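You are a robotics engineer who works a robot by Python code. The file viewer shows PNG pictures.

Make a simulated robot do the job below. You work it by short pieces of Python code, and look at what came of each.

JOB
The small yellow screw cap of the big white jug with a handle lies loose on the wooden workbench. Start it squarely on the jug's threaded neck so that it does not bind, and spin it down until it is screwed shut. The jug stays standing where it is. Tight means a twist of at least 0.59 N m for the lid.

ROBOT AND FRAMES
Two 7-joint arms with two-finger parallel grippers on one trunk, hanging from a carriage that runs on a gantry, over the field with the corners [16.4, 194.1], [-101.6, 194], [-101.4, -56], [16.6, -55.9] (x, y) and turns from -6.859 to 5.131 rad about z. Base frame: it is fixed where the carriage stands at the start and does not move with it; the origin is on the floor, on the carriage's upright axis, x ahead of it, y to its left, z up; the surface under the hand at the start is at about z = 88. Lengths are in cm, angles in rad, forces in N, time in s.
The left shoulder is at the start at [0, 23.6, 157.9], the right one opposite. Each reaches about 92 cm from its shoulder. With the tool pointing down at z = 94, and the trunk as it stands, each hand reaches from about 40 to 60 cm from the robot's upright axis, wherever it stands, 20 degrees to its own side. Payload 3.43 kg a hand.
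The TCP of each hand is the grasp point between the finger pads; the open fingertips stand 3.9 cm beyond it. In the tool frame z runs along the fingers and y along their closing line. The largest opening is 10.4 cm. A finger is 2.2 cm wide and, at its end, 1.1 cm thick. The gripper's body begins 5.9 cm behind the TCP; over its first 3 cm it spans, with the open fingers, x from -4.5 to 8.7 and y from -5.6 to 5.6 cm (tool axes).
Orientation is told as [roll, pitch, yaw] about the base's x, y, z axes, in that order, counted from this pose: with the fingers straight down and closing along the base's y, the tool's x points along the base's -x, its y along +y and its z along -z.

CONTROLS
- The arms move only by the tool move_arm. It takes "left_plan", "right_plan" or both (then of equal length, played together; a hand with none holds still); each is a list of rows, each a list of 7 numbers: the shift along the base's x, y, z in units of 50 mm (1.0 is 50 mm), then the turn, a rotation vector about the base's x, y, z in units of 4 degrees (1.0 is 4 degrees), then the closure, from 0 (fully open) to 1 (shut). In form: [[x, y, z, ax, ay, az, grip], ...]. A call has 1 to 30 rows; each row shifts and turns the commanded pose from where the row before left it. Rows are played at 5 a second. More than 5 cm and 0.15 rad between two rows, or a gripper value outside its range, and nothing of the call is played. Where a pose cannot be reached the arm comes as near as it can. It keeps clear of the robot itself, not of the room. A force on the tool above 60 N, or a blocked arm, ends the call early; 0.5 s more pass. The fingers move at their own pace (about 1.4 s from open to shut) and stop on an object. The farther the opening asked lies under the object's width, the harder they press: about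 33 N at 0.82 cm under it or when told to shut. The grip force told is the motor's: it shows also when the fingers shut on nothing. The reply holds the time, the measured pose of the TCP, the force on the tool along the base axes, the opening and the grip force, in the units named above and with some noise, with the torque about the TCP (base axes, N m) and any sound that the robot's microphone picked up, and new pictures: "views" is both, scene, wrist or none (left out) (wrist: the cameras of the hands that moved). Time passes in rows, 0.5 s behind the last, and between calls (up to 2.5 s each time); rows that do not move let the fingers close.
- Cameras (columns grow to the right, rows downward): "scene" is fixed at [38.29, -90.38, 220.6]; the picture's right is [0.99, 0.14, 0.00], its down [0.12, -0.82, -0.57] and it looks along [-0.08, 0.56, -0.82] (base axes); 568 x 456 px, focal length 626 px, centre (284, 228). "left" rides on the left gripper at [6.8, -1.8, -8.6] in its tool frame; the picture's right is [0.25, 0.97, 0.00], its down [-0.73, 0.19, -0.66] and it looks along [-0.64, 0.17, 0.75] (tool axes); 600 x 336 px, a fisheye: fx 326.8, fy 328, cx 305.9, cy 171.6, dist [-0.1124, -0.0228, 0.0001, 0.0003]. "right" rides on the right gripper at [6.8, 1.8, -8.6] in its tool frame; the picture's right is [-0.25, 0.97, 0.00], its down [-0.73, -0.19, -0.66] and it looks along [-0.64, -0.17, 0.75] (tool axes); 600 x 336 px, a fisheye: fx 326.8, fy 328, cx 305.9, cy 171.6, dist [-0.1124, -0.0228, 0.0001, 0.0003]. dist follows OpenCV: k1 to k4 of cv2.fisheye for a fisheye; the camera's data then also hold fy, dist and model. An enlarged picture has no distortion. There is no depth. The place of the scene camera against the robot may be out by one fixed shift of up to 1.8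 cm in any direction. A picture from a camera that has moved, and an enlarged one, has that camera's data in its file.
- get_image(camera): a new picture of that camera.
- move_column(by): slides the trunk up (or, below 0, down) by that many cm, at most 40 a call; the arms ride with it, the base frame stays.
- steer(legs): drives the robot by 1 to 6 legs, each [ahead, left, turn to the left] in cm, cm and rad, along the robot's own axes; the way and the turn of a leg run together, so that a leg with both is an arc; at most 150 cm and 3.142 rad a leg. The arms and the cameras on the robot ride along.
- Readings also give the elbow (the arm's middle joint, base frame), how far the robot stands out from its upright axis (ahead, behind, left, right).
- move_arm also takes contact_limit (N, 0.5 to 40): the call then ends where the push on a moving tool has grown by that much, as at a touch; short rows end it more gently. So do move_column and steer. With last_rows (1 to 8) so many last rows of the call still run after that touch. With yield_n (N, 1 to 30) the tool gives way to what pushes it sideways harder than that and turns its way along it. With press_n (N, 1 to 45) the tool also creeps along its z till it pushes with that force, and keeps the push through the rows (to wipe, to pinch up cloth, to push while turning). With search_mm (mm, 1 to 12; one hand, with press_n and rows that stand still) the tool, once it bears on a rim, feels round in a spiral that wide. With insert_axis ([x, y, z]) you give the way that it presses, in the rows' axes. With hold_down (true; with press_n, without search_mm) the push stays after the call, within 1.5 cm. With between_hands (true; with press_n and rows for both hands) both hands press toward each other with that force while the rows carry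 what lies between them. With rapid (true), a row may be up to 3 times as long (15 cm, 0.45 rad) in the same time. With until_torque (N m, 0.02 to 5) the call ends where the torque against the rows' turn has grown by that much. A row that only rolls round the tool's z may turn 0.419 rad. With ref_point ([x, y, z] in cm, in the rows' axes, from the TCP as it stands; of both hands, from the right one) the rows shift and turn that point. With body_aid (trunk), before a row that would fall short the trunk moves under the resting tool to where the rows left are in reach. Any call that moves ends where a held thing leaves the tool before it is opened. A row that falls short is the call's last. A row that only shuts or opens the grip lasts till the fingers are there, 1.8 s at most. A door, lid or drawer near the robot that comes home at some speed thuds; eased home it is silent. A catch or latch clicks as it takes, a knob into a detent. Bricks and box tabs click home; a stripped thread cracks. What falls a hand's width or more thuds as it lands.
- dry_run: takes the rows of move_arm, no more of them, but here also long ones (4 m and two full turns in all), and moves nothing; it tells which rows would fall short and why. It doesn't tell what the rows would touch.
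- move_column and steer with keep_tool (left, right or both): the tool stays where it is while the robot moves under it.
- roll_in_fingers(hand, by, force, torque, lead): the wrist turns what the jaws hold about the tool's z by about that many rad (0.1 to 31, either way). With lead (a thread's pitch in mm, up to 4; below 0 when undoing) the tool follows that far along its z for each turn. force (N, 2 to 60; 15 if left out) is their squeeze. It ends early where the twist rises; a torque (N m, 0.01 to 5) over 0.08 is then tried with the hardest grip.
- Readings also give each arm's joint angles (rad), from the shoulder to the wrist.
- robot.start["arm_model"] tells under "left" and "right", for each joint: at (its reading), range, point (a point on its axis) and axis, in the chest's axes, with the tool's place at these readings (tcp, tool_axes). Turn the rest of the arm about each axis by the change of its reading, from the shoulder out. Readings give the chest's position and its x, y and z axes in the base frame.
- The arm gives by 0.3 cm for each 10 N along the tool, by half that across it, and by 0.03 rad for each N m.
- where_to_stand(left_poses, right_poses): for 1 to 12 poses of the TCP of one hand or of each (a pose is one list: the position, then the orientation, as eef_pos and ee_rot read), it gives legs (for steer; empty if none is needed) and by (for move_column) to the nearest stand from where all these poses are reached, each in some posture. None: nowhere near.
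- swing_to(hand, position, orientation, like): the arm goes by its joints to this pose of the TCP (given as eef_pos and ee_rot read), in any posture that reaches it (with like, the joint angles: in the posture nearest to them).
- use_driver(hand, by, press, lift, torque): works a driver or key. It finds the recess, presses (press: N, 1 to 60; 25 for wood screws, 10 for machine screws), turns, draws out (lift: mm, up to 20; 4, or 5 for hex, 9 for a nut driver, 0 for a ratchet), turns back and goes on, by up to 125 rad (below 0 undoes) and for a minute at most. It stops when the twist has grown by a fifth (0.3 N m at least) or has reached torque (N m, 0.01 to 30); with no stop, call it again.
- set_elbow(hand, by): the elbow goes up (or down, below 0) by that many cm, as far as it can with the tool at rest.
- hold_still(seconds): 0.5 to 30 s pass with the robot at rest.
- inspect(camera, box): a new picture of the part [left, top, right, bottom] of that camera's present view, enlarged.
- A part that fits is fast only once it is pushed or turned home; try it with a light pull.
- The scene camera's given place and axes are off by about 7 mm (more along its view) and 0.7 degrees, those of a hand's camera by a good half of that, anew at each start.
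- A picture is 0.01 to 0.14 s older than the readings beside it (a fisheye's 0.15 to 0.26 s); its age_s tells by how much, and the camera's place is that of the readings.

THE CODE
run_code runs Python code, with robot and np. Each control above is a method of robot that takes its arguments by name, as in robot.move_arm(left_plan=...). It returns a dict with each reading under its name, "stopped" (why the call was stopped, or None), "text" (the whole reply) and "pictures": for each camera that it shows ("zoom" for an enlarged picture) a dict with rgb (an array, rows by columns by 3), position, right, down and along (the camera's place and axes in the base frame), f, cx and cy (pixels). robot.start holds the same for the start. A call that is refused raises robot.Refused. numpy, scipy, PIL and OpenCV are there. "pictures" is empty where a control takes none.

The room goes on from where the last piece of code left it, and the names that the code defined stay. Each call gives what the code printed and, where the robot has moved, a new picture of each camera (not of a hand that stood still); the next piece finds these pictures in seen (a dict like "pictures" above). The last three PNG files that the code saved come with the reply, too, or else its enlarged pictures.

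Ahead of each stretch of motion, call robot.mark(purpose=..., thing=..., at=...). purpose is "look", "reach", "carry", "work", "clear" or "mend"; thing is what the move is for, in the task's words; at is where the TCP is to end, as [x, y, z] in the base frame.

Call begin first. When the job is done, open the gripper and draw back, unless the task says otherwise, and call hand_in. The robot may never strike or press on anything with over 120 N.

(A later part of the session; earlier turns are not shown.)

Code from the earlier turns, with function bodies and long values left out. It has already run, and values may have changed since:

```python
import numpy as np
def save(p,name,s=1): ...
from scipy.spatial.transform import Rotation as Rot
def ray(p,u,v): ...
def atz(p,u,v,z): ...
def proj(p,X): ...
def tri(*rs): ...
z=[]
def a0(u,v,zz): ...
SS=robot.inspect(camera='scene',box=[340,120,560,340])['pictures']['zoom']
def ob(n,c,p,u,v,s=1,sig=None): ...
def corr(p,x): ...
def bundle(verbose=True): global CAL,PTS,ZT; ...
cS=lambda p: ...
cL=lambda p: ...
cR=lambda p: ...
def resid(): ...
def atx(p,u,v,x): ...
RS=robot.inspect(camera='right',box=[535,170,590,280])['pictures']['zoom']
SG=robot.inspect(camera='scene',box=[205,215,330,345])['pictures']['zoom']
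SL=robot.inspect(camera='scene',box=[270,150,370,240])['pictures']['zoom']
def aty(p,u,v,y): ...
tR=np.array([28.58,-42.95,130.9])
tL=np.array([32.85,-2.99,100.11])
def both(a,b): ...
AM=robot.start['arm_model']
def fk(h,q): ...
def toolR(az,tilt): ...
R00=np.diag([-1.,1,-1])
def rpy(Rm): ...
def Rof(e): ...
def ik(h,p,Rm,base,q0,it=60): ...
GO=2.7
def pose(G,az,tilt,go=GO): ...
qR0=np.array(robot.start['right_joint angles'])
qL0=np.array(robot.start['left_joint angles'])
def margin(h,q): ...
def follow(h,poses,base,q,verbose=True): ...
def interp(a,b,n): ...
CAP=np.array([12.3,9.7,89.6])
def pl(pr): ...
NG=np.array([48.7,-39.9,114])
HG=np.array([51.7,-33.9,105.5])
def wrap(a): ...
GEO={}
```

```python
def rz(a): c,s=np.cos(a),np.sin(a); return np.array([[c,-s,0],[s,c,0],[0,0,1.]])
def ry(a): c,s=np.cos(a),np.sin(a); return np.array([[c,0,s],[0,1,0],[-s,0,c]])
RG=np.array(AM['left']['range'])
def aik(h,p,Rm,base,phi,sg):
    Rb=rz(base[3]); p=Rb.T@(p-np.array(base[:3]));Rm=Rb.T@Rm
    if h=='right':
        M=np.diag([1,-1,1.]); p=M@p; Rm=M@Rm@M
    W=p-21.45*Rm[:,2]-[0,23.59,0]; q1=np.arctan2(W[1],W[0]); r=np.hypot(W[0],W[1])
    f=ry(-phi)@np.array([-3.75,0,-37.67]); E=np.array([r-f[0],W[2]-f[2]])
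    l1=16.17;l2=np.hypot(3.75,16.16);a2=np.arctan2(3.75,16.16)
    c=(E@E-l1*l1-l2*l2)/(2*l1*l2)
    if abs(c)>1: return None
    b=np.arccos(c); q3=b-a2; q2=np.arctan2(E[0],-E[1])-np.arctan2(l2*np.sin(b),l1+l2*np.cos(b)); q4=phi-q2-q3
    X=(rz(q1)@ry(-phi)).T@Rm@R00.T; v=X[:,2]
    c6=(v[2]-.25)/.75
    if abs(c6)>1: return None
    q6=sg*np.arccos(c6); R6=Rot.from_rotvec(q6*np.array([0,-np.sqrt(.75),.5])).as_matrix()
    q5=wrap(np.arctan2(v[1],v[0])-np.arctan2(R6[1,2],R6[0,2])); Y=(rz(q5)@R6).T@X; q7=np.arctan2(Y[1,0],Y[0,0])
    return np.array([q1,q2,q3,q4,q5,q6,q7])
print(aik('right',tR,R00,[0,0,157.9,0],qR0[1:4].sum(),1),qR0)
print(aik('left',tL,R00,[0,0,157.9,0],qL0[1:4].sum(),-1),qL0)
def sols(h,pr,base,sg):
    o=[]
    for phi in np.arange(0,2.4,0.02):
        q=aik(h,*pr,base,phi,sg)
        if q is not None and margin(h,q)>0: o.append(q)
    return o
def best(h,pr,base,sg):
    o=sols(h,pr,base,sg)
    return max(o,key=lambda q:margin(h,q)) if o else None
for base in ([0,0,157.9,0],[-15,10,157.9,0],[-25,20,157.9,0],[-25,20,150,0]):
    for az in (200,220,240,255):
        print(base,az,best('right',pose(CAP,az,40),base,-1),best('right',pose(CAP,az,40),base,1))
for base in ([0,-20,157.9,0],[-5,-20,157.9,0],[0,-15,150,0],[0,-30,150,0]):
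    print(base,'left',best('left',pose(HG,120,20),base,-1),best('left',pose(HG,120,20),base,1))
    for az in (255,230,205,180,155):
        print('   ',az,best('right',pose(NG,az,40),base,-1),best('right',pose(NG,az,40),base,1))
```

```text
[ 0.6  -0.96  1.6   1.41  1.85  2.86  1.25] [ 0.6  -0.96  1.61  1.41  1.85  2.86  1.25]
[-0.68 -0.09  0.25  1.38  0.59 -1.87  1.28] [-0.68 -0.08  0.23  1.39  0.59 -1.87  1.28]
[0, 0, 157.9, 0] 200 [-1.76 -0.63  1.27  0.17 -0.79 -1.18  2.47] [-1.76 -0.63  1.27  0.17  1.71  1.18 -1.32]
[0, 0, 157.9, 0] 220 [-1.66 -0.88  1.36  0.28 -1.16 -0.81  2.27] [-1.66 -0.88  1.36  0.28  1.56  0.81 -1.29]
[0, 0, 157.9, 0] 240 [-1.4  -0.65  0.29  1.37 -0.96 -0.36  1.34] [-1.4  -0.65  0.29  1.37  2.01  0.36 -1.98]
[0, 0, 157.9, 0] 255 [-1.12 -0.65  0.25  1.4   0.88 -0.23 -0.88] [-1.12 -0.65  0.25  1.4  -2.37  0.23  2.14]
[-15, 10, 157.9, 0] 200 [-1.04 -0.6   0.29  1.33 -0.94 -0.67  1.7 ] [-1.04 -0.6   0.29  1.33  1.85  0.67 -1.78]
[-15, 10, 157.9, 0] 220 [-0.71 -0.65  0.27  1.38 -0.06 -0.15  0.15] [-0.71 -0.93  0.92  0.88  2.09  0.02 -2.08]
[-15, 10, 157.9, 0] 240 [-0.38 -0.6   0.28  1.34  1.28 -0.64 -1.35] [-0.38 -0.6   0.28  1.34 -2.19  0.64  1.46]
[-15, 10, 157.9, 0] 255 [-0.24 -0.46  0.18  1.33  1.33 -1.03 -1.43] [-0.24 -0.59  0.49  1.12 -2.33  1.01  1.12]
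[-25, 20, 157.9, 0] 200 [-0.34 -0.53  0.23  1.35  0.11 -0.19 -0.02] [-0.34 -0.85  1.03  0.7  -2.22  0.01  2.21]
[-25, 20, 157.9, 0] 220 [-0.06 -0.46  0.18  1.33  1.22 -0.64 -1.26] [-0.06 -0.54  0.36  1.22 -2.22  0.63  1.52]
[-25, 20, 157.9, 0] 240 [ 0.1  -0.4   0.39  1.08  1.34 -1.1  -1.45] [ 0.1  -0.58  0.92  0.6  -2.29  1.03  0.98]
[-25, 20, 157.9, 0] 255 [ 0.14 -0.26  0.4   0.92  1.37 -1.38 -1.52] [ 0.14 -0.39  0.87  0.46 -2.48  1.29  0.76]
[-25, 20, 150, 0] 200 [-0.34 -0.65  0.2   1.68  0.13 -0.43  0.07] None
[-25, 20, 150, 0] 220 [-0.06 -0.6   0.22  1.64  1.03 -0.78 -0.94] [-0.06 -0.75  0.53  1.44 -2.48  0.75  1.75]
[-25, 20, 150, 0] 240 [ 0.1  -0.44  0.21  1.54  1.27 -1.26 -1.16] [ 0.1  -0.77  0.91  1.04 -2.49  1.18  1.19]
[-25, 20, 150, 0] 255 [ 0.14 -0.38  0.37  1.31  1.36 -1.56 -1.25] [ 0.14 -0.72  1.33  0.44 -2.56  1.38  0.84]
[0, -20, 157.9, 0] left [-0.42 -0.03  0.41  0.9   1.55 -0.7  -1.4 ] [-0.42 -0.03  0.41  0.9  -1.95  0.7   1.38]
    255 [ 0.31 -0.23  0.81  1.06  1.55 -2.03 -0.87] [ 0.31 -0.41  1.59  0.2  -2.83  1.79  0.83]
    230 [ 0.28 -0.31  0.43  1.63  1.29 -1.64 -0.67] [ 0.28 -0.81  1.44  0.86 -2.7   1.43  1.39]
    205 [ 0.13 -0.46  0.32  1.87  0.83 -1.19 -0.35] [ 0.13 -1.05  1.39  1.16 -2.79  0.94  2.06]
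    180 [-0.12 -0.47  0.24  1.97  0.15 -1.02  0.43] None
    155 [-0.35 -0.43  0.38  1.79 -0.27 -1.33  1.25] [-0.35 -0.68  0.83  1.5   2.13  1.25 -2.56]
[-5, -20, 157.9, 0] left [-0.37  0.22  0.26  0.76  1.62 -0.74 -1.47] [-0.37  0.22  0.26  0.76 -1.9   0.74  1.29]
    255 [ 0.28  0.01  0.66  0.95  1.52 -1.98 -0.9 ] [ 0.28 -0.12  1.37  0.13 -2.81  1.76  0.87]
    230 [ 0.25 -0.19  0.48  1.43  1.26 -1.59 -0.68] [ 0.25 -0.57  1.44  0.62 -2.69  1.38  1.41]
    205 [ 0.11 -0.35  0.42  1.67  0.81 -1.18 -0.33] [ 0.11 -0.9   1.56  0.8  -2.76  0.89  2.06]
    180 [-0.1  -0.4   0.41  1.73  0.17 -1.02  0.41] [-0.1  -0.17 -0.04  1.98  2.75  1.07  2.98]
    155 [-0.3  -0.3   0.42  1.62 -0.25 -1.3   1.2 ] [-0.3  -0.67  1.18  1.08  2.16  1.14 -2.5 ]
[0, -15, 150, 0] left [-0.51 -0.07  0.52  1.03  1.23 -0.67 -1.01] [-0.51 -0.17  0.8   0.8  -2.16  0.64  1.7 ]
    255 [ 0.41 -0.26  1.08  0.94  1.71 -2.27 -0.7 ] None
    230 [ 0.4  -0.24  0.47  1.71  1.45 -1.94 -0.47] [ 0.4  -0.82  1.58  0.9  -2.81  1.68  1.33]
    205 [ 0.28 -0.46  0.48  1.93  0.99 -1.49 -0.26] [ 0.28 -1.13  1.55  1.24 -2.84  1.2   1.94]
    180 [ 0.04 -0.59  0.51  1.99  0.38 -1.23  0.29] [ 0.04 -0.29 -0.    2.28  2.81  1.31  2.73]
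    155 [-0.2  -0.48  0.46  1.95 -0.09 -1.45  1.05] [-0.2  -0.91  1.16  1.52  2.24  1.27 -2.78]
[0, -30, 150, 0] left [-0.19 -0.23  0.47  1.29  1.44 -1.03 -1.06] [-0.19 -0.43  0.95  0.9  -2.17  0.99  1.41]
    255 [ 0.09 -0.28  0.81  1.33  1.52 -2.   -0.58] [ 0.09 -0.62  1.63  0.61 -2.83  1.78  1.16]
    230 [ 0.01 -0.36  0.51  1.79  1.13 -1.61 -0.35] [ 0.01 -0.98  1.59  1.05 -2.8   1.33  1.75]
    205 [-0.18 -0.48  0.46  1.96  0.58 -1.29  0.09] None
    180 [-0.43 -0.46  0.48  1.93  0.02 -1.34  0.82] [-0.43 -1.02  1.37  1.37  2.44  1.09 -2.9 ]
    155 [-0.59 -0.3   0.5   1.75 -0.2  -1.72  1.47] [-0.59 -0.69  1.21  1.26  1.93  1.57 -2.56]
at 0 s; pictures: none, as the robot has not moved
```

```python
def boxpts(x0,x1,y0,y1,z0,z1,st=1.0):
    g=[np.linspace(a,b,max(2,int(np.ceil(abs(b-a)/st))+1)) for a,b in ((x0,x1),(y0,y1),(z0,z1))]
    P=np.stack(np.meshgrid(*g,indexing='ij'),-1).reshape(-1,3)
    m=np.isin(P[:,0],[x0,x1])|np.isin(P[:,1],[y0,y1])|np.isin(P[:,2],[z0,z1]); return P[m]
def handparts(h,w):
    s=1 if h=='right' else -1
    f=np.r_[boxpts(-1.1,1.1,w/2,w/2+1.1,1,3.9,.6),boxpts(-1.2,1.2,w/2,w/2+1.9,-5,1)]
    a=np.linspace(0,2*np.pi,24,endpoint=False)
    ring=np.concatenate([np.c_[3.8*np.cos(a),3.8*np.sin(a),np.full(24,zz_)] for zz_ in (-12.5,-14,-16,-18)])
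    return dict(finger=np.r_[f,f*[1,-1,1]],body=boxpts(-2.5,2.5,-5.9,5.9,-12,-5.9),box=boxpts(-4.5,-2.5,-1.9,1.9,-11,-6.7),cam=boxpts(5.8,9.0,s*1.8-1.5,s*1.8+1.5,-11.5,-7.8),ring=ring)
def sbox(lo,hi,c=None,ang=0):
    lo=np.array(lo,float);hi=np.array(hi,float)
    def f(P):
        if c is not None: P=(P-[c[0],c[1],0])@rz(ang)
        d=np.maximum(lo-P,P-hi); return np.linalg.norm(np.maximum(d,0),axis=1)+np.minimum(d.max(1),0)
    return f
def scyl(x,y,r,top):
    def f(P):
        d=np.c_[np.hypot(P[:,0]-x,P[:,1]-y)-r,P[:,2]-top]; return np.linalg.norm(np.maximum(d,0),axis=1)+np.minimum(d.max(1),0)
    return f
ENV=dict(table=sbox([-11,-150,0],[57,150,88]),shelf=sbox([45.6,-42.7,126.8],[56,13,133]),peg=sbox([55.4,-61,116.5],[60,60,200]),wall=sbox([57.3,-200,0],[70,200,250]),
 hooks=sbox([45,-55,143],[56,-49,149]),spray=sbox([26.3,-48,88],[32.6,-36,115.3]),cup=scyl(24,-20.5,4.6,99),tub=scyl(46.5,-3,6,99.5),bowl=scyl(18.8,-5.4,5.2,92.5),block=scyl(31,7,5.5,91.5),sponge=scyl(-1,-13,5,92),
 jug=sbox([-8.7,-6,88],[3.3,6,108],(48.7,-39.9),np.radians(63)),juglow=sbox([-8.7,-6,88],[8,6,100],(48.7,-39.9),np.radians(63)))
def clear(h,pr,w,q=None,base=None,skip=(),n=3):
    out=[]
    parts={k:(v@pr[1].T+pr[0],0) for k,v in handparts(h,w).items()}
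    parts['wrist']=((pr[0]-21.45*pr[1][:,2])[None],7)
    if q is not None:
        P=fk(h,q)[2]@rz(base[3]).T+np.array(base[:3]); parts['fore']=(np.linspace(P[4],P[5],10),5.5); parts['elbow']=(P[2:4],8)
    for k,(P,r) in parts.items():
        for e,f in ENV.items():
            if (k,e) in skip or e in skip: continue
            out.append((round(float(f(P).min()-r),1),k,e))
    return sorted(out)[:n]
B0=[0,0,157.9,0]
for az,tl,go in ((245,55,14),(240,52,14),(245,50,15)):
    pre=pose(CAP,az,tl,go); qt=best('right',pre,B0,-1); print(az,tl,pre[0],qt)
    for s in np.linspace(0,1,11):
        q=qR0+(qt-qR0)*s; t,Rm,P,A=fk('right',q); t=t+B0[:3]
        ln=pre[0]-tR; dev=np.linalg.norm(np.cross(t-tR,ln))/np.linalg.norm(ln)
        print('  ',t,round(dev,1),Rm[:,2],clear('right',(t,Rm),10.4,q,B0,n=1))
```

```text
245 55 [  8.91   2.42 101.07] [-1.33 -0.8   0.05  2.06  0.04 -0.82  0.5 ]
   [ 28.54 -42.97 130.96] 0.1 [ 0.  0. -1.] [(10.9, 'wrist', 'hooks')]
   [ 27.77 -45.9  128.63] 3.7 [-0.16 -0.42 -0.89] [(7.5, 'finger', 'spray')]
   [ 30.1  -47.41 130.31] 3.0 [-0.11 -0.78 -0.61] [(9.0, 'body', 'shelf')]
   [ 35.25 -44.8  134.19] 5.4 [ 0.16 -0.96 -0.23] [(4.1, 'finger', 'shelf')]
   [ 40.97 -36.52 137.8 ] 15.3 [ 0.52 -0.84  0.12] [(2.7, 'finger', 'shelf')]
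   [ 44.1  -23.28 138.8 ] 25.6 [ 0.83 -0.45  0.33] [(0.3, 'finger', 'shelf')]
   [ 42.14  -8.18 135.76] 31.8 [0.94 0.08 0.35] [(-1.7, 'finger', 'shelf')]
   [ 34.77   4.39 128.62] 31.1 [0.82 0.56 0.15] [(6.6, 'finger', 'shelf')]
   [ 24.25  10.7  118.8 ] 23.6 [ 0.56  0.81 -0.18] [(20.3, 'wrist', 'cup')]
   [ 14.44   9.45 108.71] 11.8 [ 0.31  0.77 -0.55] [(13.0, 'finger', 'bowl')]
   [  8.91   2.41 101.06] 0.0 [ 0.24  0.52 -0.82] [(5.2, 'finger', 'bowl')]
240 52 [  7.99   2.24 100.63] [-1.47 -0.83  0.07  2.02 -0.21 -0.8   0.88]
   [ 28.54 -42.97 130.96] 0.1 [ 0.  0. -1.] [(10.9, 'wrist', 'hooks')]
   [ 27.79 -45.8  128.72] 3.6 [-0.17 -0.43 -0.89] [(7.5, 'finger', 'spray')]
   [ 30.28 -47.   130.83] 2.3 [-0.11 -0.81 -0.58] [(9.0, 'body', 'shelf')]
   [ 35.62 -43.61 135.21] 6.4 [ 0.18 -0.97 -0.17] [(4.7, 'finger', 'shelf')]
   [ 41.16 -34.06 139.07] 17.3 [ 0.55 -0.81  0.2 ] [(3.6, 'body', 'shelf')]
   [ 43.37 -19.53 139.82] 27.9 [ 0.84 -0.37  0.41] [(1.9, 'finger', 'shelf')]
   [ 39.87  -3.87 136.03] 33.5 [0.9  0.2  0.39] [(0.4, 'finger', 'shelf')]
   [ 31.02   8.03 127.95] 31.5 [0.73 0.66 0.16] [(10.8, 'finger', 'shelf')]
   [ 20.05  12.65 117.44] 22.6 [ 0.47  0.86 -0.2 ] [(19.6, 'finger', 'block')]
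   [ 11.34   9.71 107.37] 10.5 [ 0.28  0.77 -0.56] [(12.0, 'finger', 'bowl')]
   [  7.99   2.23 100.63] 0.0 [ 0.31  0.53 -0.79] [(4.9, 'finger', 'bowl')]
245 50 [  8.23   0.96 101.09] [-1.37 -0.9   0.09  2.03 -0.13 -0.64  0.6 ]
   [ 28.54 -42.97 130.96] 0.1 [ 0.  0. -1.] [(10.9, 'wrist', 'hooks')]
   [ 27.49 -45.64 128.42] 3.8 [-0.18 -0.41 -0.89] [(7.3, 'finger', 'spray')]
   [ 29.38 -47.04 129.96] 3.1 [-0.13 -0.78 -0.61] [(9.0, 'finger', 'spray')]
   [ 34.09 -44.51 133.79] 4.4 [ 0.12 -0.97 -0.22] [(4.9, 'finger', 'shelf')]
   [ 39.5  -36.44 137.43] 14.1 [ 0.49 -0.86  0.14] [(2.8, 'finger', 'shelf')]
   [ 42.43 -23.46 138.49] 24.3 [ 0.8  -0.48  0.36] [(0.7, 'finger', 'shelf')]
   [ 40.34  -8.65 135.52] 30.7 [0.92 0.06 0.39] [(-0.6, 'finger', 'shelf')]
   [ 32.94   3.57 128.44] 30.3 [0.81 0.55 0.2 ] [(8.2, 'finger', 'shelf')]
   [ 22.56   9.51 118.67] 23.0 [ 0.56  0.82 -0.13] [(19.5, 'wrist', 'cup')]
   [ 13.14   7.98 108.66] 11.4 [ 0.33  0.8  -0.5 ] [(12.4, 'finger', 'bowl')]
   [  8.23   0.95 101.09] 0.0 [ 0.27  0.58 -0.77] [(5.1, 'finger', 'bowl')]
at 0 s; pictures: none, as the robot has not moved
```

```python
from scipy.optimize import minimize
tl_,Rl_,PL,_=fk('left',qL0); LP=np.r_[np.linspace(PL[1],PL[3],5),np.linspace(PL[3],PL[5],8),np.linspace(PL[5],tl_,5)]+B0[:3]
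pre=pose(CAP,243,55,14); qt=best('right',pre,B0,-1); print(pre[0],qt)
def path(qv,n=8): return [qR0+(qv-qR0)*s for s in np.linspace(0,1,n+1)]+[qv+(qt-qv)*s for s in np.linspace(0,1,n+1)[1:]]
def cost(qv):
    c=0;T=[];Rs=[];Ws=[]
    for q in path(qv,5):
        t,Rm,P,A=fk('right',q);t=t+B0[:3];T.append(t);Rs.append(Rm);Ws.append(P[5])
        H=np.array([t+Rm[:,2]*s for s in (2,-8,-21)])
        d=min(ENV[e](H).min() for e in ('shelf','spray','cup','hooks'))
        c+=3*max(0,14-d)**2*(len(T)>1)+3*max(0,22-np.linalg.norm(H[:,None]-LP,axis=2).min())**2
        c+=3*max(0,28-np.linalg.norm(H-B0[:3],axis=1).min())**2
    c+=np.linalg.norm(np.diff(T,axis=0),axis=1).sum()+0.5*np.linalg.norm(np.diff(Ws,axis=0),axis=1).sum()
    c+=6*sum(np.linalg.norm(Rot.from_matrix(b@a.T).as_rotvec()) for a,b in zip(Rs,Rs[1:]))
    c+=4*(np.abs(qv-qR0).sum()+np.abs(qt-qv).sum())
    return c
res=[minimize(cost,x0,method='L-BFGS-B',bounds=RG+[0.15,-0.15],options=dict(maxiter=40)) for x0 in ([-0.6,-0.9,0.5,2.0,1.8,1.0,0.5],[-1,-0.9,0.3,2.,1.2,1.5,1.0])]
for r in res: print(r.fun,r.x)
qv=min(res,key=lambda r:r.fun).x
for q in path(qv):
    t,Rm,P,A=fk('right',q); t=t+B0[:3];H=np.array([t+Rm[:,2]*s for s in (2,-8,-21)])
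    print(t,Rm[:,2],Rm[:,0],'W',P[5]+B0[:3],round(np.linalg.norm(H[:,None]-LP,axis=2).min()),clear('right',(t,Rm),10.4,q,B0,n=1))
```

```text
[  8.65   2.55 101.07] [-1.37 -0.82  0.09  2.03 -0.02 -0.84  0.62]
750.5669310101192 [ 1.25 -1.   -0.3   1.97  1.28  2.69  1.41]
581.8456737125332 [ 0.37  2.01  0.91  2.26 -0.06  2.71  0.62]
[ 28.54 -42.97 130.96] [ 0.  0. -1.] [-1.  0. -0.] W [ 28.52 -42.98 152.41] 41 [(10.9, 'wrist', 'hooks')]
[ 31.89 -49.66 145.08] [ 0.19 -0.38 -0.9 ] [-0.98  0.   -0.2 ] W [ 27.89 -41.43 164.48] 52 [(10.6, 'box', 'hooks')]
[ 30.04 -52.47 160.55] [ 0.29 -0.68 -0.67] [-0.91  0.01 -0.41] W [ 23.73 -37.85 174.91] 63 [(12.3, 'finger', 'hooks')]
[ 22.94 -51.68 173.89] [ 0.29 -0.87 -0.4 ] [-0.78  0.03 -0.63] W [ 16.72 -33.01 182.41] 64 [(23.0, 'elbow', 'spray')]
[ 12.17 -48.43 182.2 ] [ 0.2  -0.96 -0.19] [-0.56  0.05 -0.83] W [  7.94 -27.78 186.17] 60 [(20.7, 'elbow', 'hooks')]
[  0.46 -44.26 184.07] [ 0.08 -0.99 -0.09] [-0.25  0.07 -0.97] W [ -1.27 -22.97 185.98] 55 [(20.5, 'elbow', 'hooks')]
[ -9.15 -40.54 180.04] [ 0.02 -0.99 -0.1 ] [ 0.11  0.1  -0.99] W [ -9.6  -19.2  182.18] 50 [(25.1, 'elbow', 'hooks')]
[-14.33 -37.99 172.33] [ 0.07 -0.99 -0.15] [ 0.45  0.17 -0.88] W [-15.9  -16.85 175.65] 47 [(28.5, 'elbow', 'peg')]
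[-14.31 -36.53 164.02] [ 0.24 -0.96 -0.17] [ 0.7   0.29 -0.65] W [-19.42 -16.   167.57] 45 [(32.5, 'elbow', 'hooks')]
[-11.71 -36.42 163.44] [ 0.12 -0.7  -0.7 ] [-0.02  0.71 -0.71] W [-14.22 -21.37 178.52] 52 [(24.5, 'elbow', 'peg')]
[-11.99 -35.12 169.6 ] [-0.43 -0.53 -0.73] [-0.59  0.78 -0.22] W [ -2.69 -23.76 185.24] 55 [(18.8, 'elbow', 'peg')]
[ -6.25 -32.43 182.16] [-0.81 -0.56 -0.15] [-0.58  0.74  0.35] W [ 11.18 -20.36 185.45] 53 [(17.8, 'elbow', 'shelf')]
[  9.07 -22.32 191.64] [-0.6  -0.5   0.62] [-0.2   0.85  0.49] W [ 22.04 -11.57 178.36] 46 [(16.7, 'elbow', 'shelf')]
[ 25.64  -2.33 186.42] [-0.01 -0.06  1.  ] [0.02 1.   0.06] W [ 25.75  -1.14 165.  ] 37 [(22.6, 'finger', 'peg')]
[ 30.77  18.13 162.56] [0.44 0.59 0.68] [-0.14  0.79 -0.6 ] W [ 21.41   5.42 148.04] 25 [(17.2, 'finger', 'peg')]
[ 21.42  22.54 128.6 ] [ 0.44  0.89 -0.12] [-0.4   0.07 -0.91] W [ 12.     3.45 131.24] 7 [(19.0, 'finger', 'shelf')]
[  8.66   2.54 101.06] [ 0.26  0.51 -0.82] [-0.37 -0.73 -0.57] W [  3.07  -8.43 118.63] 23 [(5.2, 'finger', 'bowl')]
at 0 s; pictures: none, as the robot has not moved
```

```python
import time
rng=np.random.default_rng(0)
lo=np.maximum(np.minimum(qR0,qt)-[0,.2,0,0,0,0,.6],RG[:,0]+.08);hi=np.minimum(np.maximum(qR0,qt)+[0,.3,0,.4,.6,0,.3],RG[:,1]-.08)
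t0=time.time();C=[]
while time.time()-t0<12:
    x=rng.uniform(lo,hi);C.append((cost(x),x))
C.sort(key=lambda a:a[0]);print(len(C),[(round(c),x) for c,x in C[:4]])
c,qv=C[0];t0=time.time()
while time.time()-t0<10:
    x=np.clip(qv+rng.normal(0,.07,7),lo,hi);c2=cost(x)
    if c2<c:c,qv=c2,x
print(c,qv)
def showpath():
  for q in path(qv):
    t,Rm,P,A=fk('right',q); t=t+B0[:3];H=np.array([t+Rm[:,2]*s for s in (2,-8,-21)])
    print(t,Rm[:,2],Rm[:,0],'W',P[5]+B0[:3],round(np.linalg.norm(H[:,None]-LP,axis=2).min()),clear('right',(t,Rm),10.4,q,B0,n=1))
showpath()
```

```text
4285 [(665, array([-0.12, -0.96,  0.11,  1.83,  0.99, -0.82,  1.09])), (930, array([-0.84, -1.02,  0.1 ,  1.73,  0.22,  0.17,  1.05])), (952, array([-0.32, -0.89,  0.13,  1.61,  0.5 , -0.66,  0.07])), (954, array([-0.43, -0.97,  0.5 ,  1.41,  1.5 , -0.83,  1.41]))]
462.0628238922304 [-0.14 -1.07  0.09  2.01  1.03 -0.84  0.99]
[ 28.54 -42.97 130.96] [ 0.  0. -1.] [-1.  0. -0.] W [ 28.52 -42.98 152.41] 41 [(10.9, 'wrist', 'hooks')]
[ 24.95 -48.36 126.42] [-0.2  -0.4  -0.89] [-0.91 -0.27  0.33] W [ 29.32 -39.82 145.61] 44 [(6.4, 'finger', 'spray')]
[ 24.8  -52.41 125.66] [-0.19 -0.75 -0.63] [-0.62 -0.41  0.67] W [ 28.84 -36.26 139.19] 38 [(8.6, 'finger', 'spray')]
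[ 28.43 -52.85 126.25] [ 0.06 -0.94 -0.33] [-0.22 -0.33  0.92] W [ 27.08 -32.63 133.3 ] 33 [(8.6, 'box', 'spray')]
[ 33.91 -48.18 125.5 ] [ 0.46 -0.88 -0.12] [ 0.15 -0.05  0.99] W [ 24.14 -29.26 128.07] 29 [(5.8, 'finger', 'shelf')]
[ 37.66 -38.7  121.59] [ 0.81 -0.57 -0.09] [0.34 0.35 0.87] W [ 20.19 -26.42 123.61] 27 [(2.3, 'box', 'spray')]
[ 36.02 -26.83 114.46] [ 0.96 -0.12 -0.26] [0.26 0.71 0.65] W [ 15.45 -24.32 119.99] 23 [(5.2, 'body', 'spray')]
[ 27.11 -16.51 105.86] [ 0.79  0.31 -0.53] [-0.06  0.9   0.44] W [ 10.18 -23.14 117.25] 13 [(1.1, 'finger', 'cup')]
[ 11.97 -11.65  98.69] [ 0.34  0.53 -0.78] [-0.45  0.82  0.36] W [  4.69 -22.95 115.4 ] 22 [(3.3, 'finger', 'sponge')]
[ 11.68 -10.87  98.16] [ 0.27  0.51 -0.82] [-0.67  0.71  0.22] W [  5.87 -21.84 115.65] 22 [(2.9, 'finger', 'sponge')]
[11.57 -9.95 97.82] [ 0.22  0.49 -0.85] [-0.85  0.53  0.08] W [  6.78 -20.36 115.95] 22 [(3.1, 'finger', 'table')]
[11.59 -8.77 97.7 ] [ 0.2   0.46 -0.87] [-0.95  0.3  -0.06] W [  7.33 -18.59 116.28] 22 [(3.1, 'finger', 'table')]
[11.62 -7.24 97.82] [ 0.19  0.44 -0.88] [-0.98  0.05 -0.19] W [  7.46 -16.59 116.67] 21 [(1.9, 'finger', 'bowl')]
[11.5  -5.31 98.2 ] [ 0.2   0.43 -0.88] [-0.93 -0.2  -0.31] W [  7.12 -14.48 117.09] 21 [(0.3, 'finger', 'bowl')]
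[11.08 -2.99 98.87] [ 0.22  0.44 -0.87] [-0.8  -0.43 -0.42] W [  6.28 -12.34 117.56] 22 [(0.9, 'finger', 'bowl')]
[10.19 -0.33 99.82] [ 0.25  0.46 -0.85] [-0.61 -0.61 -0.51] W [  4.92 -10.28 118.08] 23 [(2.6, 'finger', 'bowl')]
[  8.66   2.54 101.06] [ 0.26  0.51 -0.82] [-0.37 -0.73 -0.57] W [  3.07  -8.43 118.63] 23 [(5.2, 'finger', 'bowl')]
at 0 s; pictures: none, as the robot has not moved
```

```python
HP=np.array([[0,6.3,3.9],[0,-6.3,3.9],[0,7,-4],[0,-7,-4],[9,1.8,-10],[-4.5,0,-8],[0,6,-11],[0,-6,-11],[0,0,-21.45]]);HR=np.array([1,1,1.5,1.5,1,1,2,2,7.])
pre=pose(CAP,243,57,18); qt=best('right',pre,B0,-1); print(pre[0],qt)
def cost(qv,parts=False):
    c1=c2=c3=0;T=[];Rs=[];Ws=[];Hs=[]
    for q in path(qv,6):
        t,Rm,P,A=fk('right',q);t=t+B0[:3];T.append(t);Rs.append(Rm);Ws.append(P[5]);Hs.append(HP@Rm.T+t)
    H=np.concatenate(Hs);r=np.tile(HR,len(Hs))
    d=(np.min([f(H) for f in ENV.values()],0)-r).reshape(len(Hs),-1).min(1)
    c1=3*(np.maximum(0,7-d)**2).sum()
    d=(np.linalg.norm(H[:,None]-LP,axis=2).min(1)-r).reshape(len(Hs),-1).min(1); c2=3*(np.maximum(0,14-d)**2).sum()
    d=(np.linalg.norm(H-B0[:3],axis=1)-r).reshape(len(Hs),-1).min(1); c3=3*(np.maximum(0,20-d)**2).sum()
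    l=np.linalg.norm(np.diff(T,axis=0),axis=1).sum();lw=np.linalg.norm(np.diff(Ws,axis=0),axis=1).sum()
    ro=sum(np.arccos(np.clip((np.trace(b@a.T)-1)/2,-1,1)) for a,b in zip(Rs,Rs[1:]))
    j=(np.abs(qv-qR0).sum()+np.abs(qt-qv).sum())
    if parts: return c1,c2,c3,l,lw,ro,j
    return c1+c2+c3+l+.5*lw+6*ro+4*j
lo=np.maximum(np.minimum(qR0,qt)-[.2,.2,0.3,0,0,0,.6],RG[:,0]+.05);hi=np.minimum(np.maximum(qR0,qt)+[0.2,.3,0,.4,.8,0,.3],RG[:,1]-.05)
t0=time.time();C=[]
while time.time()-t0<10:
    x=rng.uniform(lo,hi);C.append((cost(x),x))
C.sort(key=lambda a:a[0]);out=[]
for c,x0 in C[:6]:
    t0=time.time()
    while time.time()-t0<4:
        x=np.clip(x0+rng.normal(0,.08,7),lo,hi);c2=cost(x)
        if c2<c:c,x0=c2,x
    out.append((c,x0));print(round(c),x0,np.array(cost(x0,True)))
qv=min(out,key=lambda a:a[0])[1];showpath()
```

```text
[  7.85   0.97 104.7 ] [-1.39 -0.95  0.18  2.13  0.03 -0.95  0.65]
318 [-0.31 -1.1  -0.12  1.55  0.03  2.62  1.16] [ 50.81   5.08   0.   113.18 126.67   6.68  11.26]
205 [-0.85 -1.1  -0.12  2.1   0.03  0.67  0.42] [ 1.73  1.51  0.   74.26 84.12  6.51 11.72]
294 [-0.28 -1.1  -0.12  1.83  0.03  1.7   1.24] [ 51.99  24.33   0.    81.74 101.89   6.65  11.26]
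318 [-0.29 -1.1  -0.12  1.57  0.04  2.52  1.25] [ 56.52   5.11   0.   108.26 125.05   6.7   11.26]
319 [-0.34 -1.1  -0.12  1.54  0.03  2.62  1.4 ] [ 51.85   4.3    0.   112.26 127.42   6.77  11.55]
317 [-0.37 -1.1  -0.12  1.65  0.03  2.23  0.84] [ 72.76   9.74   0.    91.68 117.45   6.57  11.26]
[ 28.54 -42.97 130.96] [ 0.  0. -1.] [-1.  0. -0.] W [ 28.52 -42.98 152.41] 41 [(10.9, 'wrist', 'hooks')]
[ 25.06 -44.42 125.23] [-0.25 -0.34 -0.91] [-0.89 -0.28  0.35] W [ 30.41 -37.05 144.64] 41 [(5.7, 'finger', 'spray')]
[ 23.19 -45.84 123.67] [-0.31 -0.7  -0.64] [-0.56 -0.41  0.72] W [ 29.83 -30.77 137.41] 32 [(7.2, 'finger', 'spray')]
[ 24.11 -45.5  124.95] [-0.13 -0.95 -0.28] [-0.11 -0.27  0.96] W [ 26.88 -25.09 130.93] 25 [(7.3, 'box', 'spray')]
[ 27.06 -41.62 126.92] [ 0.24 -0.97  0.07] [0.27 0.14 0.95] W [ 22.01 -20.83 125.39] 21 [(6.3, 'box', 'spray')]
[ 29.62 -33.75 127.39] [ 0.64 -0.71  0.3 ] [0.39 0.63 0.67] W [ 15.91 -18.57 120.93] 23 [(7.6, 'box', 'spray')]
[ 28.98 -23.59 124.92] [ 0.91 -0.23  0.34] [0.18 0.97 0.18] W [  9.44 -18.61 117.62] 21 [(11.5, 'box', 'spray')]
[ 23.63 -14.67 119.33] [0.94 0.29 0.18] [-0.22  0.91 -0.34] W [  3.45 -20.87 115.49] 13 [(12.5, 'finger', 'cup')]
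[ 14.53 -10.78 111.78] [ 0.74  0.66 -0.13] [-0.53  0.45 -0.72] W [ -1.27 -25.03 114.53] 18 [(8.3, 'finger', 'cup')]
[ 13.93  -7.59 110.11] [ 0.64  0.73 -0.23] [-0.6   0.29 -0.75] W [  0.22 -23.31 115.13] 18 [(9.0, 'finger', 'cup')]
[ 13.01  -4.93 108.55] [ 0.54  0.77 -0.34] [-0.64  0.12 -0.76] W [  1.43 -21.44 115.86] 19 [(10.2, 'finger', 'cup')]
[ 11.93  -2.82 107.17] [ 0.45  0.78 -0.44] [-0.66 -0.05 -0.75] W [  2.35 -19.48 116.71] 20 [(9.1, 'finger', 'bowl')]
[ 10.82  -1.25 106.  ] [ 0.37  0.75 -0.54] [-0.64 -0.22 -0.74] W [  2.98 -17.44 117.68] 22 [(8.0, 'finger', 'bowl')]
[  9.79  -0.16 105.12] [ 0.3   0.71 -0.64] [-0.6  -0.38 -0.71] W [  3.3  -15.39 118.77] 23 [(7.4, 'finger', 'bowl')]
[  8.92   0.51 104.58] [ 0.26  0.65 -0.72] [-0.54 -0.52 -0.66] W [  3.34 -13.34 119.97] 22 [(7.3, 'finger', 'bowl')]
[  8.26   0.86 104.42] [ 0.24  0.57 -0.79] [-0.46 -0.64 -0.61] W [  3.08 -11.36 121.27] 22 [(7.6, 'finger', 'bowl')]
[  7.85   0.96 104.69] [ 0.25  0.49 -0.84] [-0.38 -0.75 -0.54] W [  2.55  -9.46 122.68] 21 [(8.4, 'finger', 'bowl')]
at 0 s; pictures: none, as the robot has not moved
```

```python
qv=np.array([-0.85,-1.08,-0.14,2.08,0.03,0.6,0.42])
LH=np.concatenate([v@R00.T+tL for v in handparts('left',10.4).values()])[::5]
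m1=[];m2=[];m3=[]
for q in path(qv,24):
    t,Rm,P,A=fk('right',q); t=t+B0[:3]
    H=np.concatenate([v@Rm.T+t for v in handparts('right',10.4).values()])[::5]
    m1.append(clear('right',(t,Rm),10.4,q,B0,n=1)[0]);m2.append(np.linalg.norm(H[:,None]-LP,axis=2).min());m3.append(np.linalg.norm(H[:,None]-LH,axis=2).min())
print(min(m1),min(m2),min(m3))
def brief(r,hs=('left','right')):
    print('t',r['t'],'stopped',r['stopped'],'chest',r['chest position'])
    for h in hs: print(' ',h,'pos',r[h+'_eef_pos'],'rot',r[h+'_ee_rot'],'F',r[h+'_contact_force'],'T',r[h+'_ft_torque'],'w',r[h+'_grip_width'],r[h+'_grip_force'],'q',r[h+'_joint angles'])
fl=lambda a:[float(x) for x in a]
if min(m1)[0]>4.5 and min(m2)>11 and min(m3)>5:
    robot.mark(purpose='reach',thing='yellow screw cap',at=fl(pre[0]))
    t,Rm,_,_=fk('right',qv)
    r=robot.swing_to(hand='right',position=fl(t+B0[:3]),orientation=fl(rpy(Rm)),like=fl(qv)); brief(r)
    if r['stopped'] is None and np.abs(np.array(r['right_joint angles'])-qv).max()<0.4:
        r=robot.swing_to(hand='right',position=fl(pre[0]),orientation=fl(rpy(pre[1])),like=fl(qt)); brief(r)
```

```text
(5.7, 'finger', 'spray') 9.982792900415264 5.494341170218446
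at 0 s; pictures: none, as the robot has not moved
```

```python
def fine(qv):
    m1=[];m2=[];m3=[]
    for q in path(qv,20):
        t,Rm,P,A=fk('right',q); t=t+B0[:3]
        H=np.concatenate([v@Rm.T+t for v in handparts('right',10.4).values()])[::7]
        m1.append(clear('right',(t,Rm),10.4,q,B0,n=1)[0]);m2.append(np.linalg.norm(H[:,None]-LP,axis=2).min());m3.append(np.linalg.norm(H[:,None]-LH,axis=2).min())
    return min(m1),min(m2),min(m3)
ok=None
for c in ([-0.75,-1.1,-0.18,2.08,0.05,0.65,0.42],[-0.7,-1.1,-0.2,2.06,0.1,0.65,0.42],[-0.65,-1.1,-0.22,2.05,0.1,0.7,0.42]):
    f=fine(np.array(c));print(c,f)
    if ok is None and f[0][0]>4.5 and f[1]>12 and f[2]>6: ok=np.array(c)
if ok is not None:
    qv=ok
    robot.mark(purpose='reach',thing='yellow screw cap',at=fl(pre[0]))
    t,Rm,_,_=fk('right',qv)
    r=robot.swing_to(hand='right',position=fl(t+B0[:3]),orientation=fl(rpy(Rm)),like=fl(qv)); brief(r)
    if r['stopped'] is None and np.abs(np.array(r['right_joint angles'])-qv).max()<0.4:
        r=robot.swing_to(hand='right',position=fl(pre[0]),orientation=fl(rpy(pre[1])),like=fl(qt)); brief(r)
```

```text
[-0.75, -1.1, -0.18, 2.08, 0.05, 0.65, 0.42] ((4.5, 'finger', 'spray'), np.float64(12.784413607847783), np.float64(7.301467003527133))
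[-0.7, -1.1, -0.2, 2.06, 0.1, 0.65, 0.42] ((2.3, 'finger', 'spray'), np.float64(14.547946875980086), np.float64(7.324295877543421))
[-0.65, -1.1, -0.22, 2.05, 0.1, 0.7, 0.42] ((1.1, 'finger', 'spray'), np.float64(16.04588340816848), np.float64(8.689194010999616))
at 0 s; pictures: none, as the robot has not moved
```

```python
cands=[[-0.75,-1.1,-0.15,2.1,0.0,0.55,0.42],[-0.72,-1.1,-0.15,2.13,-0.1,0.6,0.42],[-0.7,-1.1,-0.1,2.1,0.0,0.45,0.42],[-0.75,-1.1,-0.18,2.08,0.05,0.65,0.42]]
sc=[]
for c in cands:
    f=fine(np.array(c));print(c,f);sc.append(min(f[0][0],f[1]-7,f[2]))
qv=np.array(cands[int(np.argmax(sc))])
if max(sc)>=4.5:
    robot.mark(purpose='reach',thing='yellow screw cap',at=fl(pre[0]))
    t,Rm,_,_=fk('right',qv)
    r=robot.swing_to(hand='right',position=fl(t+B0[:3]),orientation=fl(rpy(Rm)),like=fl(qv)); brief(r)
    if r['stopped'] is None and np.abs(np.array(r['right_joint angles'])-qv).max()<0.4:
        r=robot.swing_to(hand='right',position=fl(pre[0]),orientation=fl(rpy(pre[1])),like=fl(qt)); brief(r)
```

```text
[-0.75, -1.1, -0.15, 2.1, 0.0, 0.55, 0.42] ((5.7, 'finger', 'cup'), np.float64(10.652895236221255), np.float64(6.844336926997668))
[-0.72, -1.1, -0.15, 2.13, -0.1, 0.6, 0.42] ((6.1, 'finger', 'spray'), np.float64(10.144068122862816), np.float64(6.244382989655373))
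[-0.7, -1.1, -0.1, 2.1, 0.0, 0.45, 0.42] ((5.4, 'finger', 'cup'), np.float64(9.129838917962816), np.float64(5.495752835322191))
[-0.75, -1.1, -0.18, 2.08, 0.05, 0.65, 0.42] ((4.5, 'finger', 'spray'), np.float64(12.784413607847783), np.float64(7.301467003527133))
t 3.6 stopped None chest [-0.03, 0.01, 157.48]
  left pos [32.85, -3.0, 100.12] rot [-0.001, 0.0, 0.001] F [0.1, -0.4, -0.3] T [0.01, -0.03, 0.0] w 10.41 0.0 q [-0.682, -0.134, 0.335, 1.339, 0.595, -1.868, 1.278]
  right pos [13.51, -14.29, 108.7] rot [1.253, -0.799, -0.705] F [-0.1, 0.5, -0.2] T [-0.02, 0.01, 0.0] w 10.37 0.1 q [-0.754, -1.18, -0.045, 2.026, 0.056, 0.649, 0.415]
t 6.2 stopped None chest [-0.02, 0.01, 157.48]
  left pos [32.86, -2.98, 100.11] rot [-0.001, 0.0, 0.001] F [0.2, 0.1, 0.2] T [0.01, -0.02, -0.01] w 10.41 0.0 q [-0.682, -0.134, 0.335, 1.339, 0.595, -1.868, 1.278]
  right pos [7.82, 0.95, 104.78] rot [0.001, -0.577, 1.097] F [0.3, 0.6, -0.7] T [-0.01, 0.03, 0.03] w 10.37 0.1 q [-1.395, -0.993, 0.253, 2.101, 0.033, -0.953, 0.656]
at 6 s; pictures: scene, right
```

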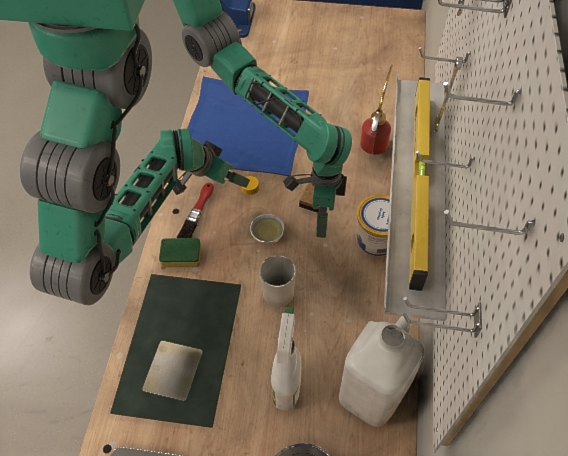

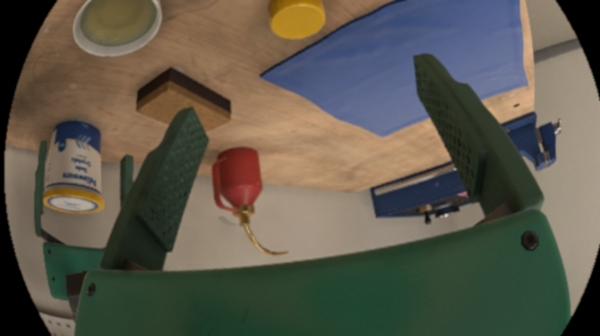

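```python
RC=robot.inspect(camera='right',box=[255,0,340,45])['pictures']['zoom']
SC=robot.inspect(camera='scene',box=[185,165,290,249])['pictures']['zoom']
RW=robot.inspect(camera='right',box=[70,0,290,130])['pictures']['zoom']
save(RC,'a.png',1.5);save(SC,'b.png',2);save(RW,'c.png',1.5)
for p in (RC,SC,RW): print(p['f'],p['cx'],p['cy'])
R1=seen['right']
```

```text
1980.1 360.0 1315.5
3388.7 535.5 341.6
440.1 621.3 553.2
at 6 s; pictures: a.png, b.png, c.png
```

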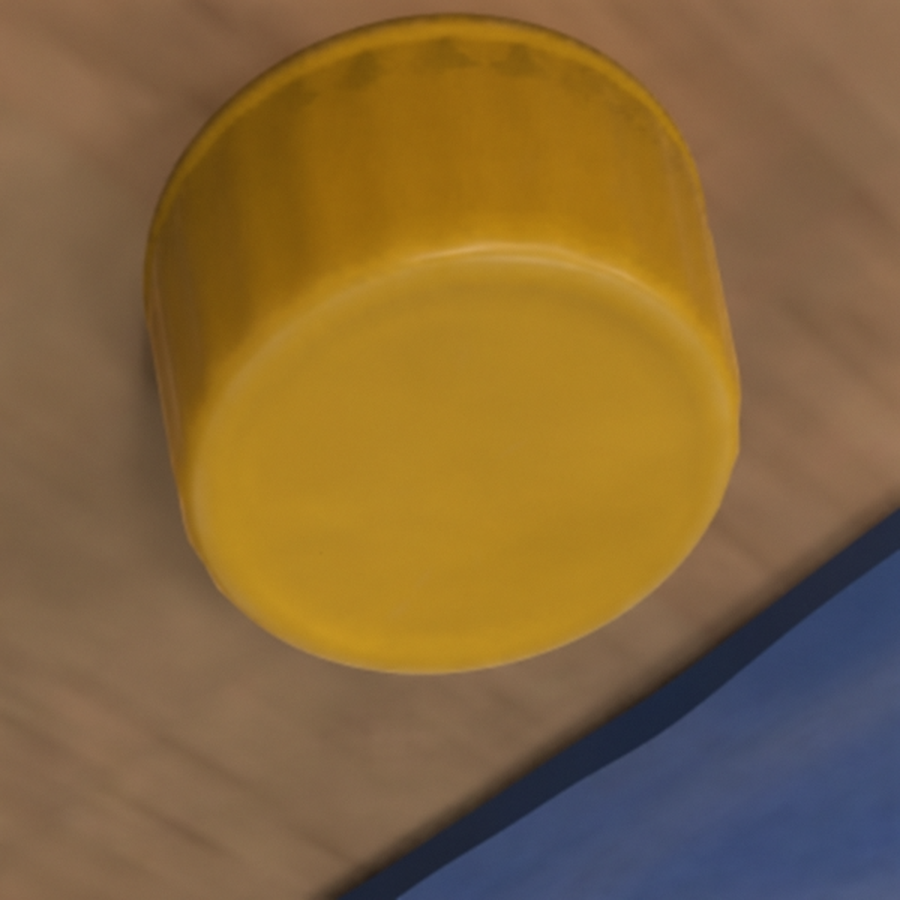

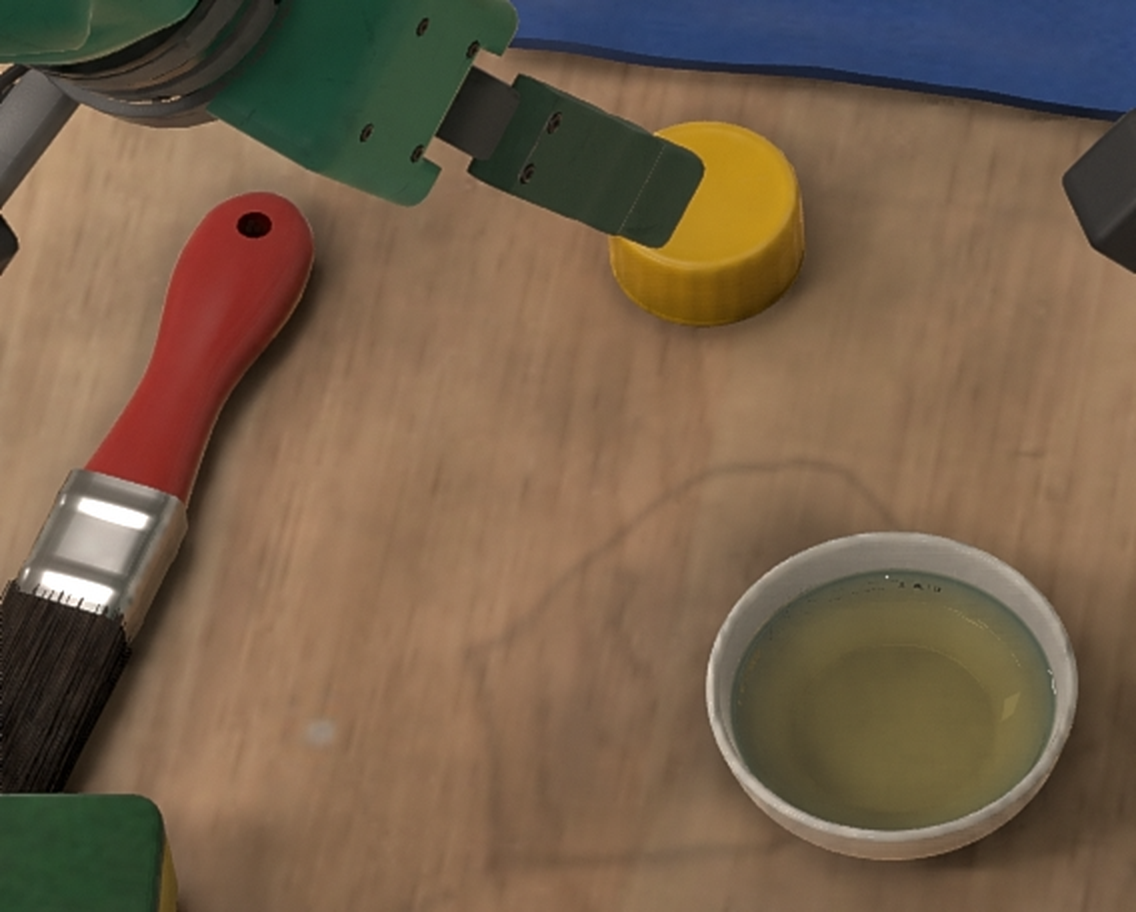

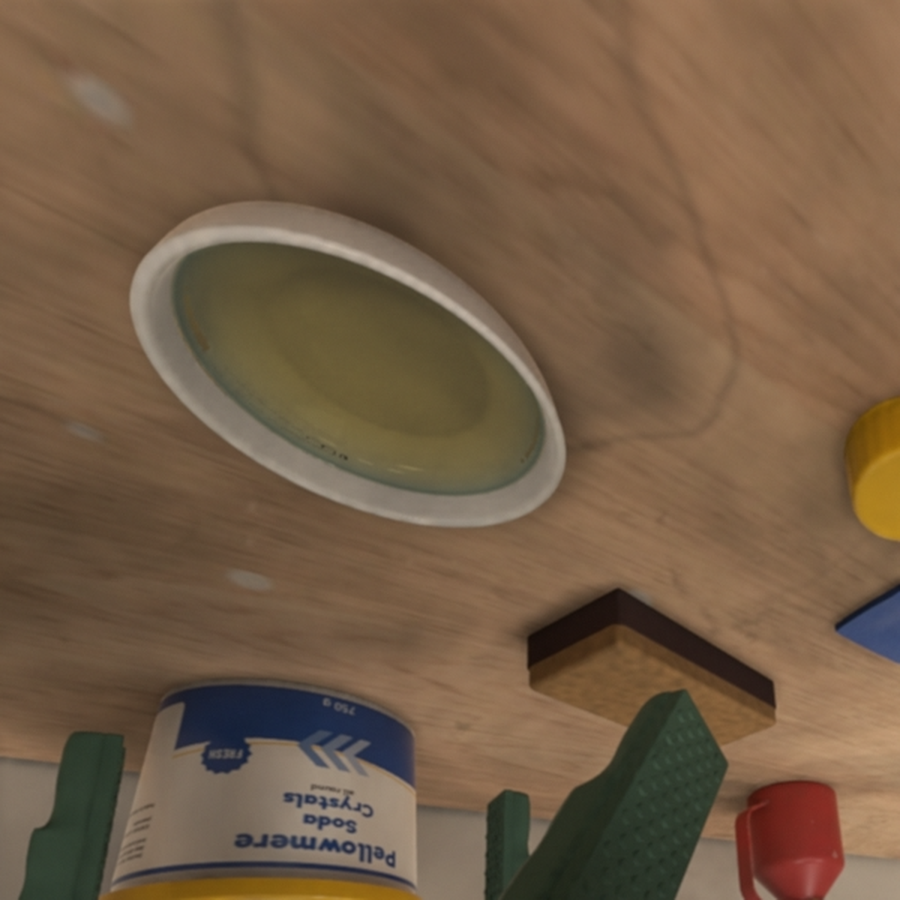

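```python
ob('A','R',RW,250,580,1.5);ob('cloth','R',RW,836,628,1.5);ob('G','R',RW,85,432,1.5)
print(atz(cR(RW),100/1.5,99/1.5,88),atz(cR(z[0]),352/1.5,343/1.5,88))
ob('F','R',RW,100,99,1.5);ob('F','R',z[0],352,343,1.5)
ob('I','R',RW,520,175,1.5) if False else None
bundle()
def circ(P):
    P=np.array(P)[:,:2];A=np.c_[2*P,np.ones(len(P))];s=np.linalg.lstsq(A,(P**2).sum(1),rcond=None)[0]
    rr=np.sqrt(s[2]+s[:2]@s[:2]);return s[:2],round(rr,3),round(float(np.std(np.linalg.norm(P-s[:2],axis=1))),3)
bR=[(144,290),(152,225),(185,152),(240,90),(330,35),(440,13),(540,25),(620,68),(680,135),(704,200)]
tRr=[(187,535),(222,592),(300,649),(420,674),(540,652),(640,601),(710,525),(738,455)]
bS=[(611,265),(627,297),(660,319),(700,326),(750,316),(788,288),(804,250)]
tS=[(665,128),(705,122),(745,128),(780,150),(798,180)]
print('bottom',circ([atz(cR(RC),u/1.5,v/1.5,ZT) for u,v in bR]),circ([atz(cS(SC),u/2,v/2,ZT) for u,v in bS]))
for hh in (2.0,2.2,2.4,2.6): print(hh,circ([atz(cR(RC),u/1.5,v/1.5,ZT+hh) for u,v in tRr]),circ([atz(cS(SC),u/2,v/2,ZT+hh) for u,v in tS]))
print('brush',atz(cS(SC),260/2,195/2,89),atz(cS(SC),313/2,250/2,89),atz(cS(SC),185/2,500/2,89.5),atz(cS(SC),125/2,625/2,89.5),atz(cS(SC),60/2,790/2,89.5))
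for hh in (90.5,91,91.5,92): print('bowl',hh,circ([atz(cS(SC),u/2,v/2,hh) for u,v in [(706,690),(780,562),(890,531),(1020,580),(1076,690),(890,840)]]),circ([atz(cR(RW),u/1.5,v/1.5,hh) for u,v in [(130,300),(200,425),(330,500),(450,527),(540,505),(566,455),(240,225)]]))
```

```text
[18.44 -9.95 88.  ] [17.58 -9.64 88.  ]
cost 11.44757654388958 table 88.25948556293709 0.2588522387257039
S [-1.61  0.42  2.61] [-0.3  -0.31  0.39]
L [-0.1   0.08  0.69] [-0.11 -0.3  -0.16]
R [ 0.34  0.17 -0.14] [-0.52 -0.09  0.09]
A [34.01 -5.78 88.27] [0.17 0.23 0.26]
B [ 41.25 -25.5   88.26] [0.17 0.22 0.26]
C [ 32.77 -24.94  88.26] [0.16 0.22 0.26]
D [ 31.74 -29.26  88.26] [0.16 0.21 0.26]
E [ 41.51 -28.81  88.26] [0.17 0.22 0.26]
F [17.82 -9.75 88.26] [0.14 0.2  0.26]
G [28.64 -9.84 88.26] [0.15 0.22 0.26]
bubble [ 50.14 -15.63 131.86] [0.24 0.32 0.32]
cloth [22.53 14.95 87.9 ] [0.17 0.31 0.28]
lf [32.92 -9.08 96.28] [0.13 0.22 0.27]
mat1 [ 15.42 -19.62  88.31] [0.26 0.74 1.54]
mat2 [ 15.34 -53.27  87.54] [0.22 0.23 0.64]
neck [ 48.54 -39.78 113.42] [0.18 0.21 0.29]
rf [ 28.52 -49.04 127.07] [0.13 0.22 0.29]
bottom (array([12.21,  9.  ]), np.float64(2.327), 0.011) (array([12.61,  9.23]), np.float64(2.361), 0.014)
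2.0 (array([12.24,  9.03]), np.float64(2.291), 0.012) (array([12.61,  9.18]), np.float64(2.375), 0.007)
2.2 (array([12.12,  8.85]), np.float64(2.266), 0.012) (array([12.64,  9.03]), np.float64(2.371), 0.007)
2.4 (array([11.99,  8.67]), np.float64(2.241), 0.012) (array([12.68,  8.87]), np.float64(2.367), 0.007)
2.6 (array([11.87,  8.5 ]), np.float64(2.216), 0.011) (array([12.72,  8.72]), np.float64(2.364), 0.007)
brush [ 1.73  8.84 89.  ] [ 3.34  7.36 89.  ] [ 1.99 -0.68 89.5 ] [ 1.37 -4.36 89.5 ] [ 0.89 -9.03 89.5 ]
bowl 90.5 (array([19.28, -4.28]), np.float64(4.225), 0.054) (array([20.13, -4.62]), np.float64(4.446), 0.076)
bowl 91 (array([19.35, -4.61]), np.float64(4.208), 0.054) (array([19.61, -4.7 ]), np.float64(4.323), 0.074)
bowl 91.5 (array([19.41, -4.95]), np.float64(4.192), 0.054) (array([19.08, -4.78]), np.float64(4.2), 0.072)
bowl 92 (array([19.48, -5.28]), np.float64(4.175), 0.054) (array([18.56, -4.85]), np.float64(4.077), 0.07)
at 6 s; pictures: none, as the robot has not moved
```

```python
F1=robot.inspect(camera='right',box=[75,95,225,305])['pictures']['zoom']
F2=robot.inspect(camera='right',box=[400,45,550,255])['pictures']['zoom']
save(F1,'a.png',2);save(F2,'b.png',2)
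for p in (F1,F2): print(p['f'],p['cx'],p['cy'],p['position'],p['along'])
print(RC['position'],RW['position'])
```

```text
611.5 723.2 202.4 [  1.44  -7.5  108.36] [ 0.58  0.76 -0.29]
577.4 -151.0 376.5 [  1.44  -7.5  108.36] [ 0.58  0.76 -0.29]
[  1.44  -7.5  108.36] [  1.44  -7.5  108.36]
at 6 s; pictures: a.png, b.png
```

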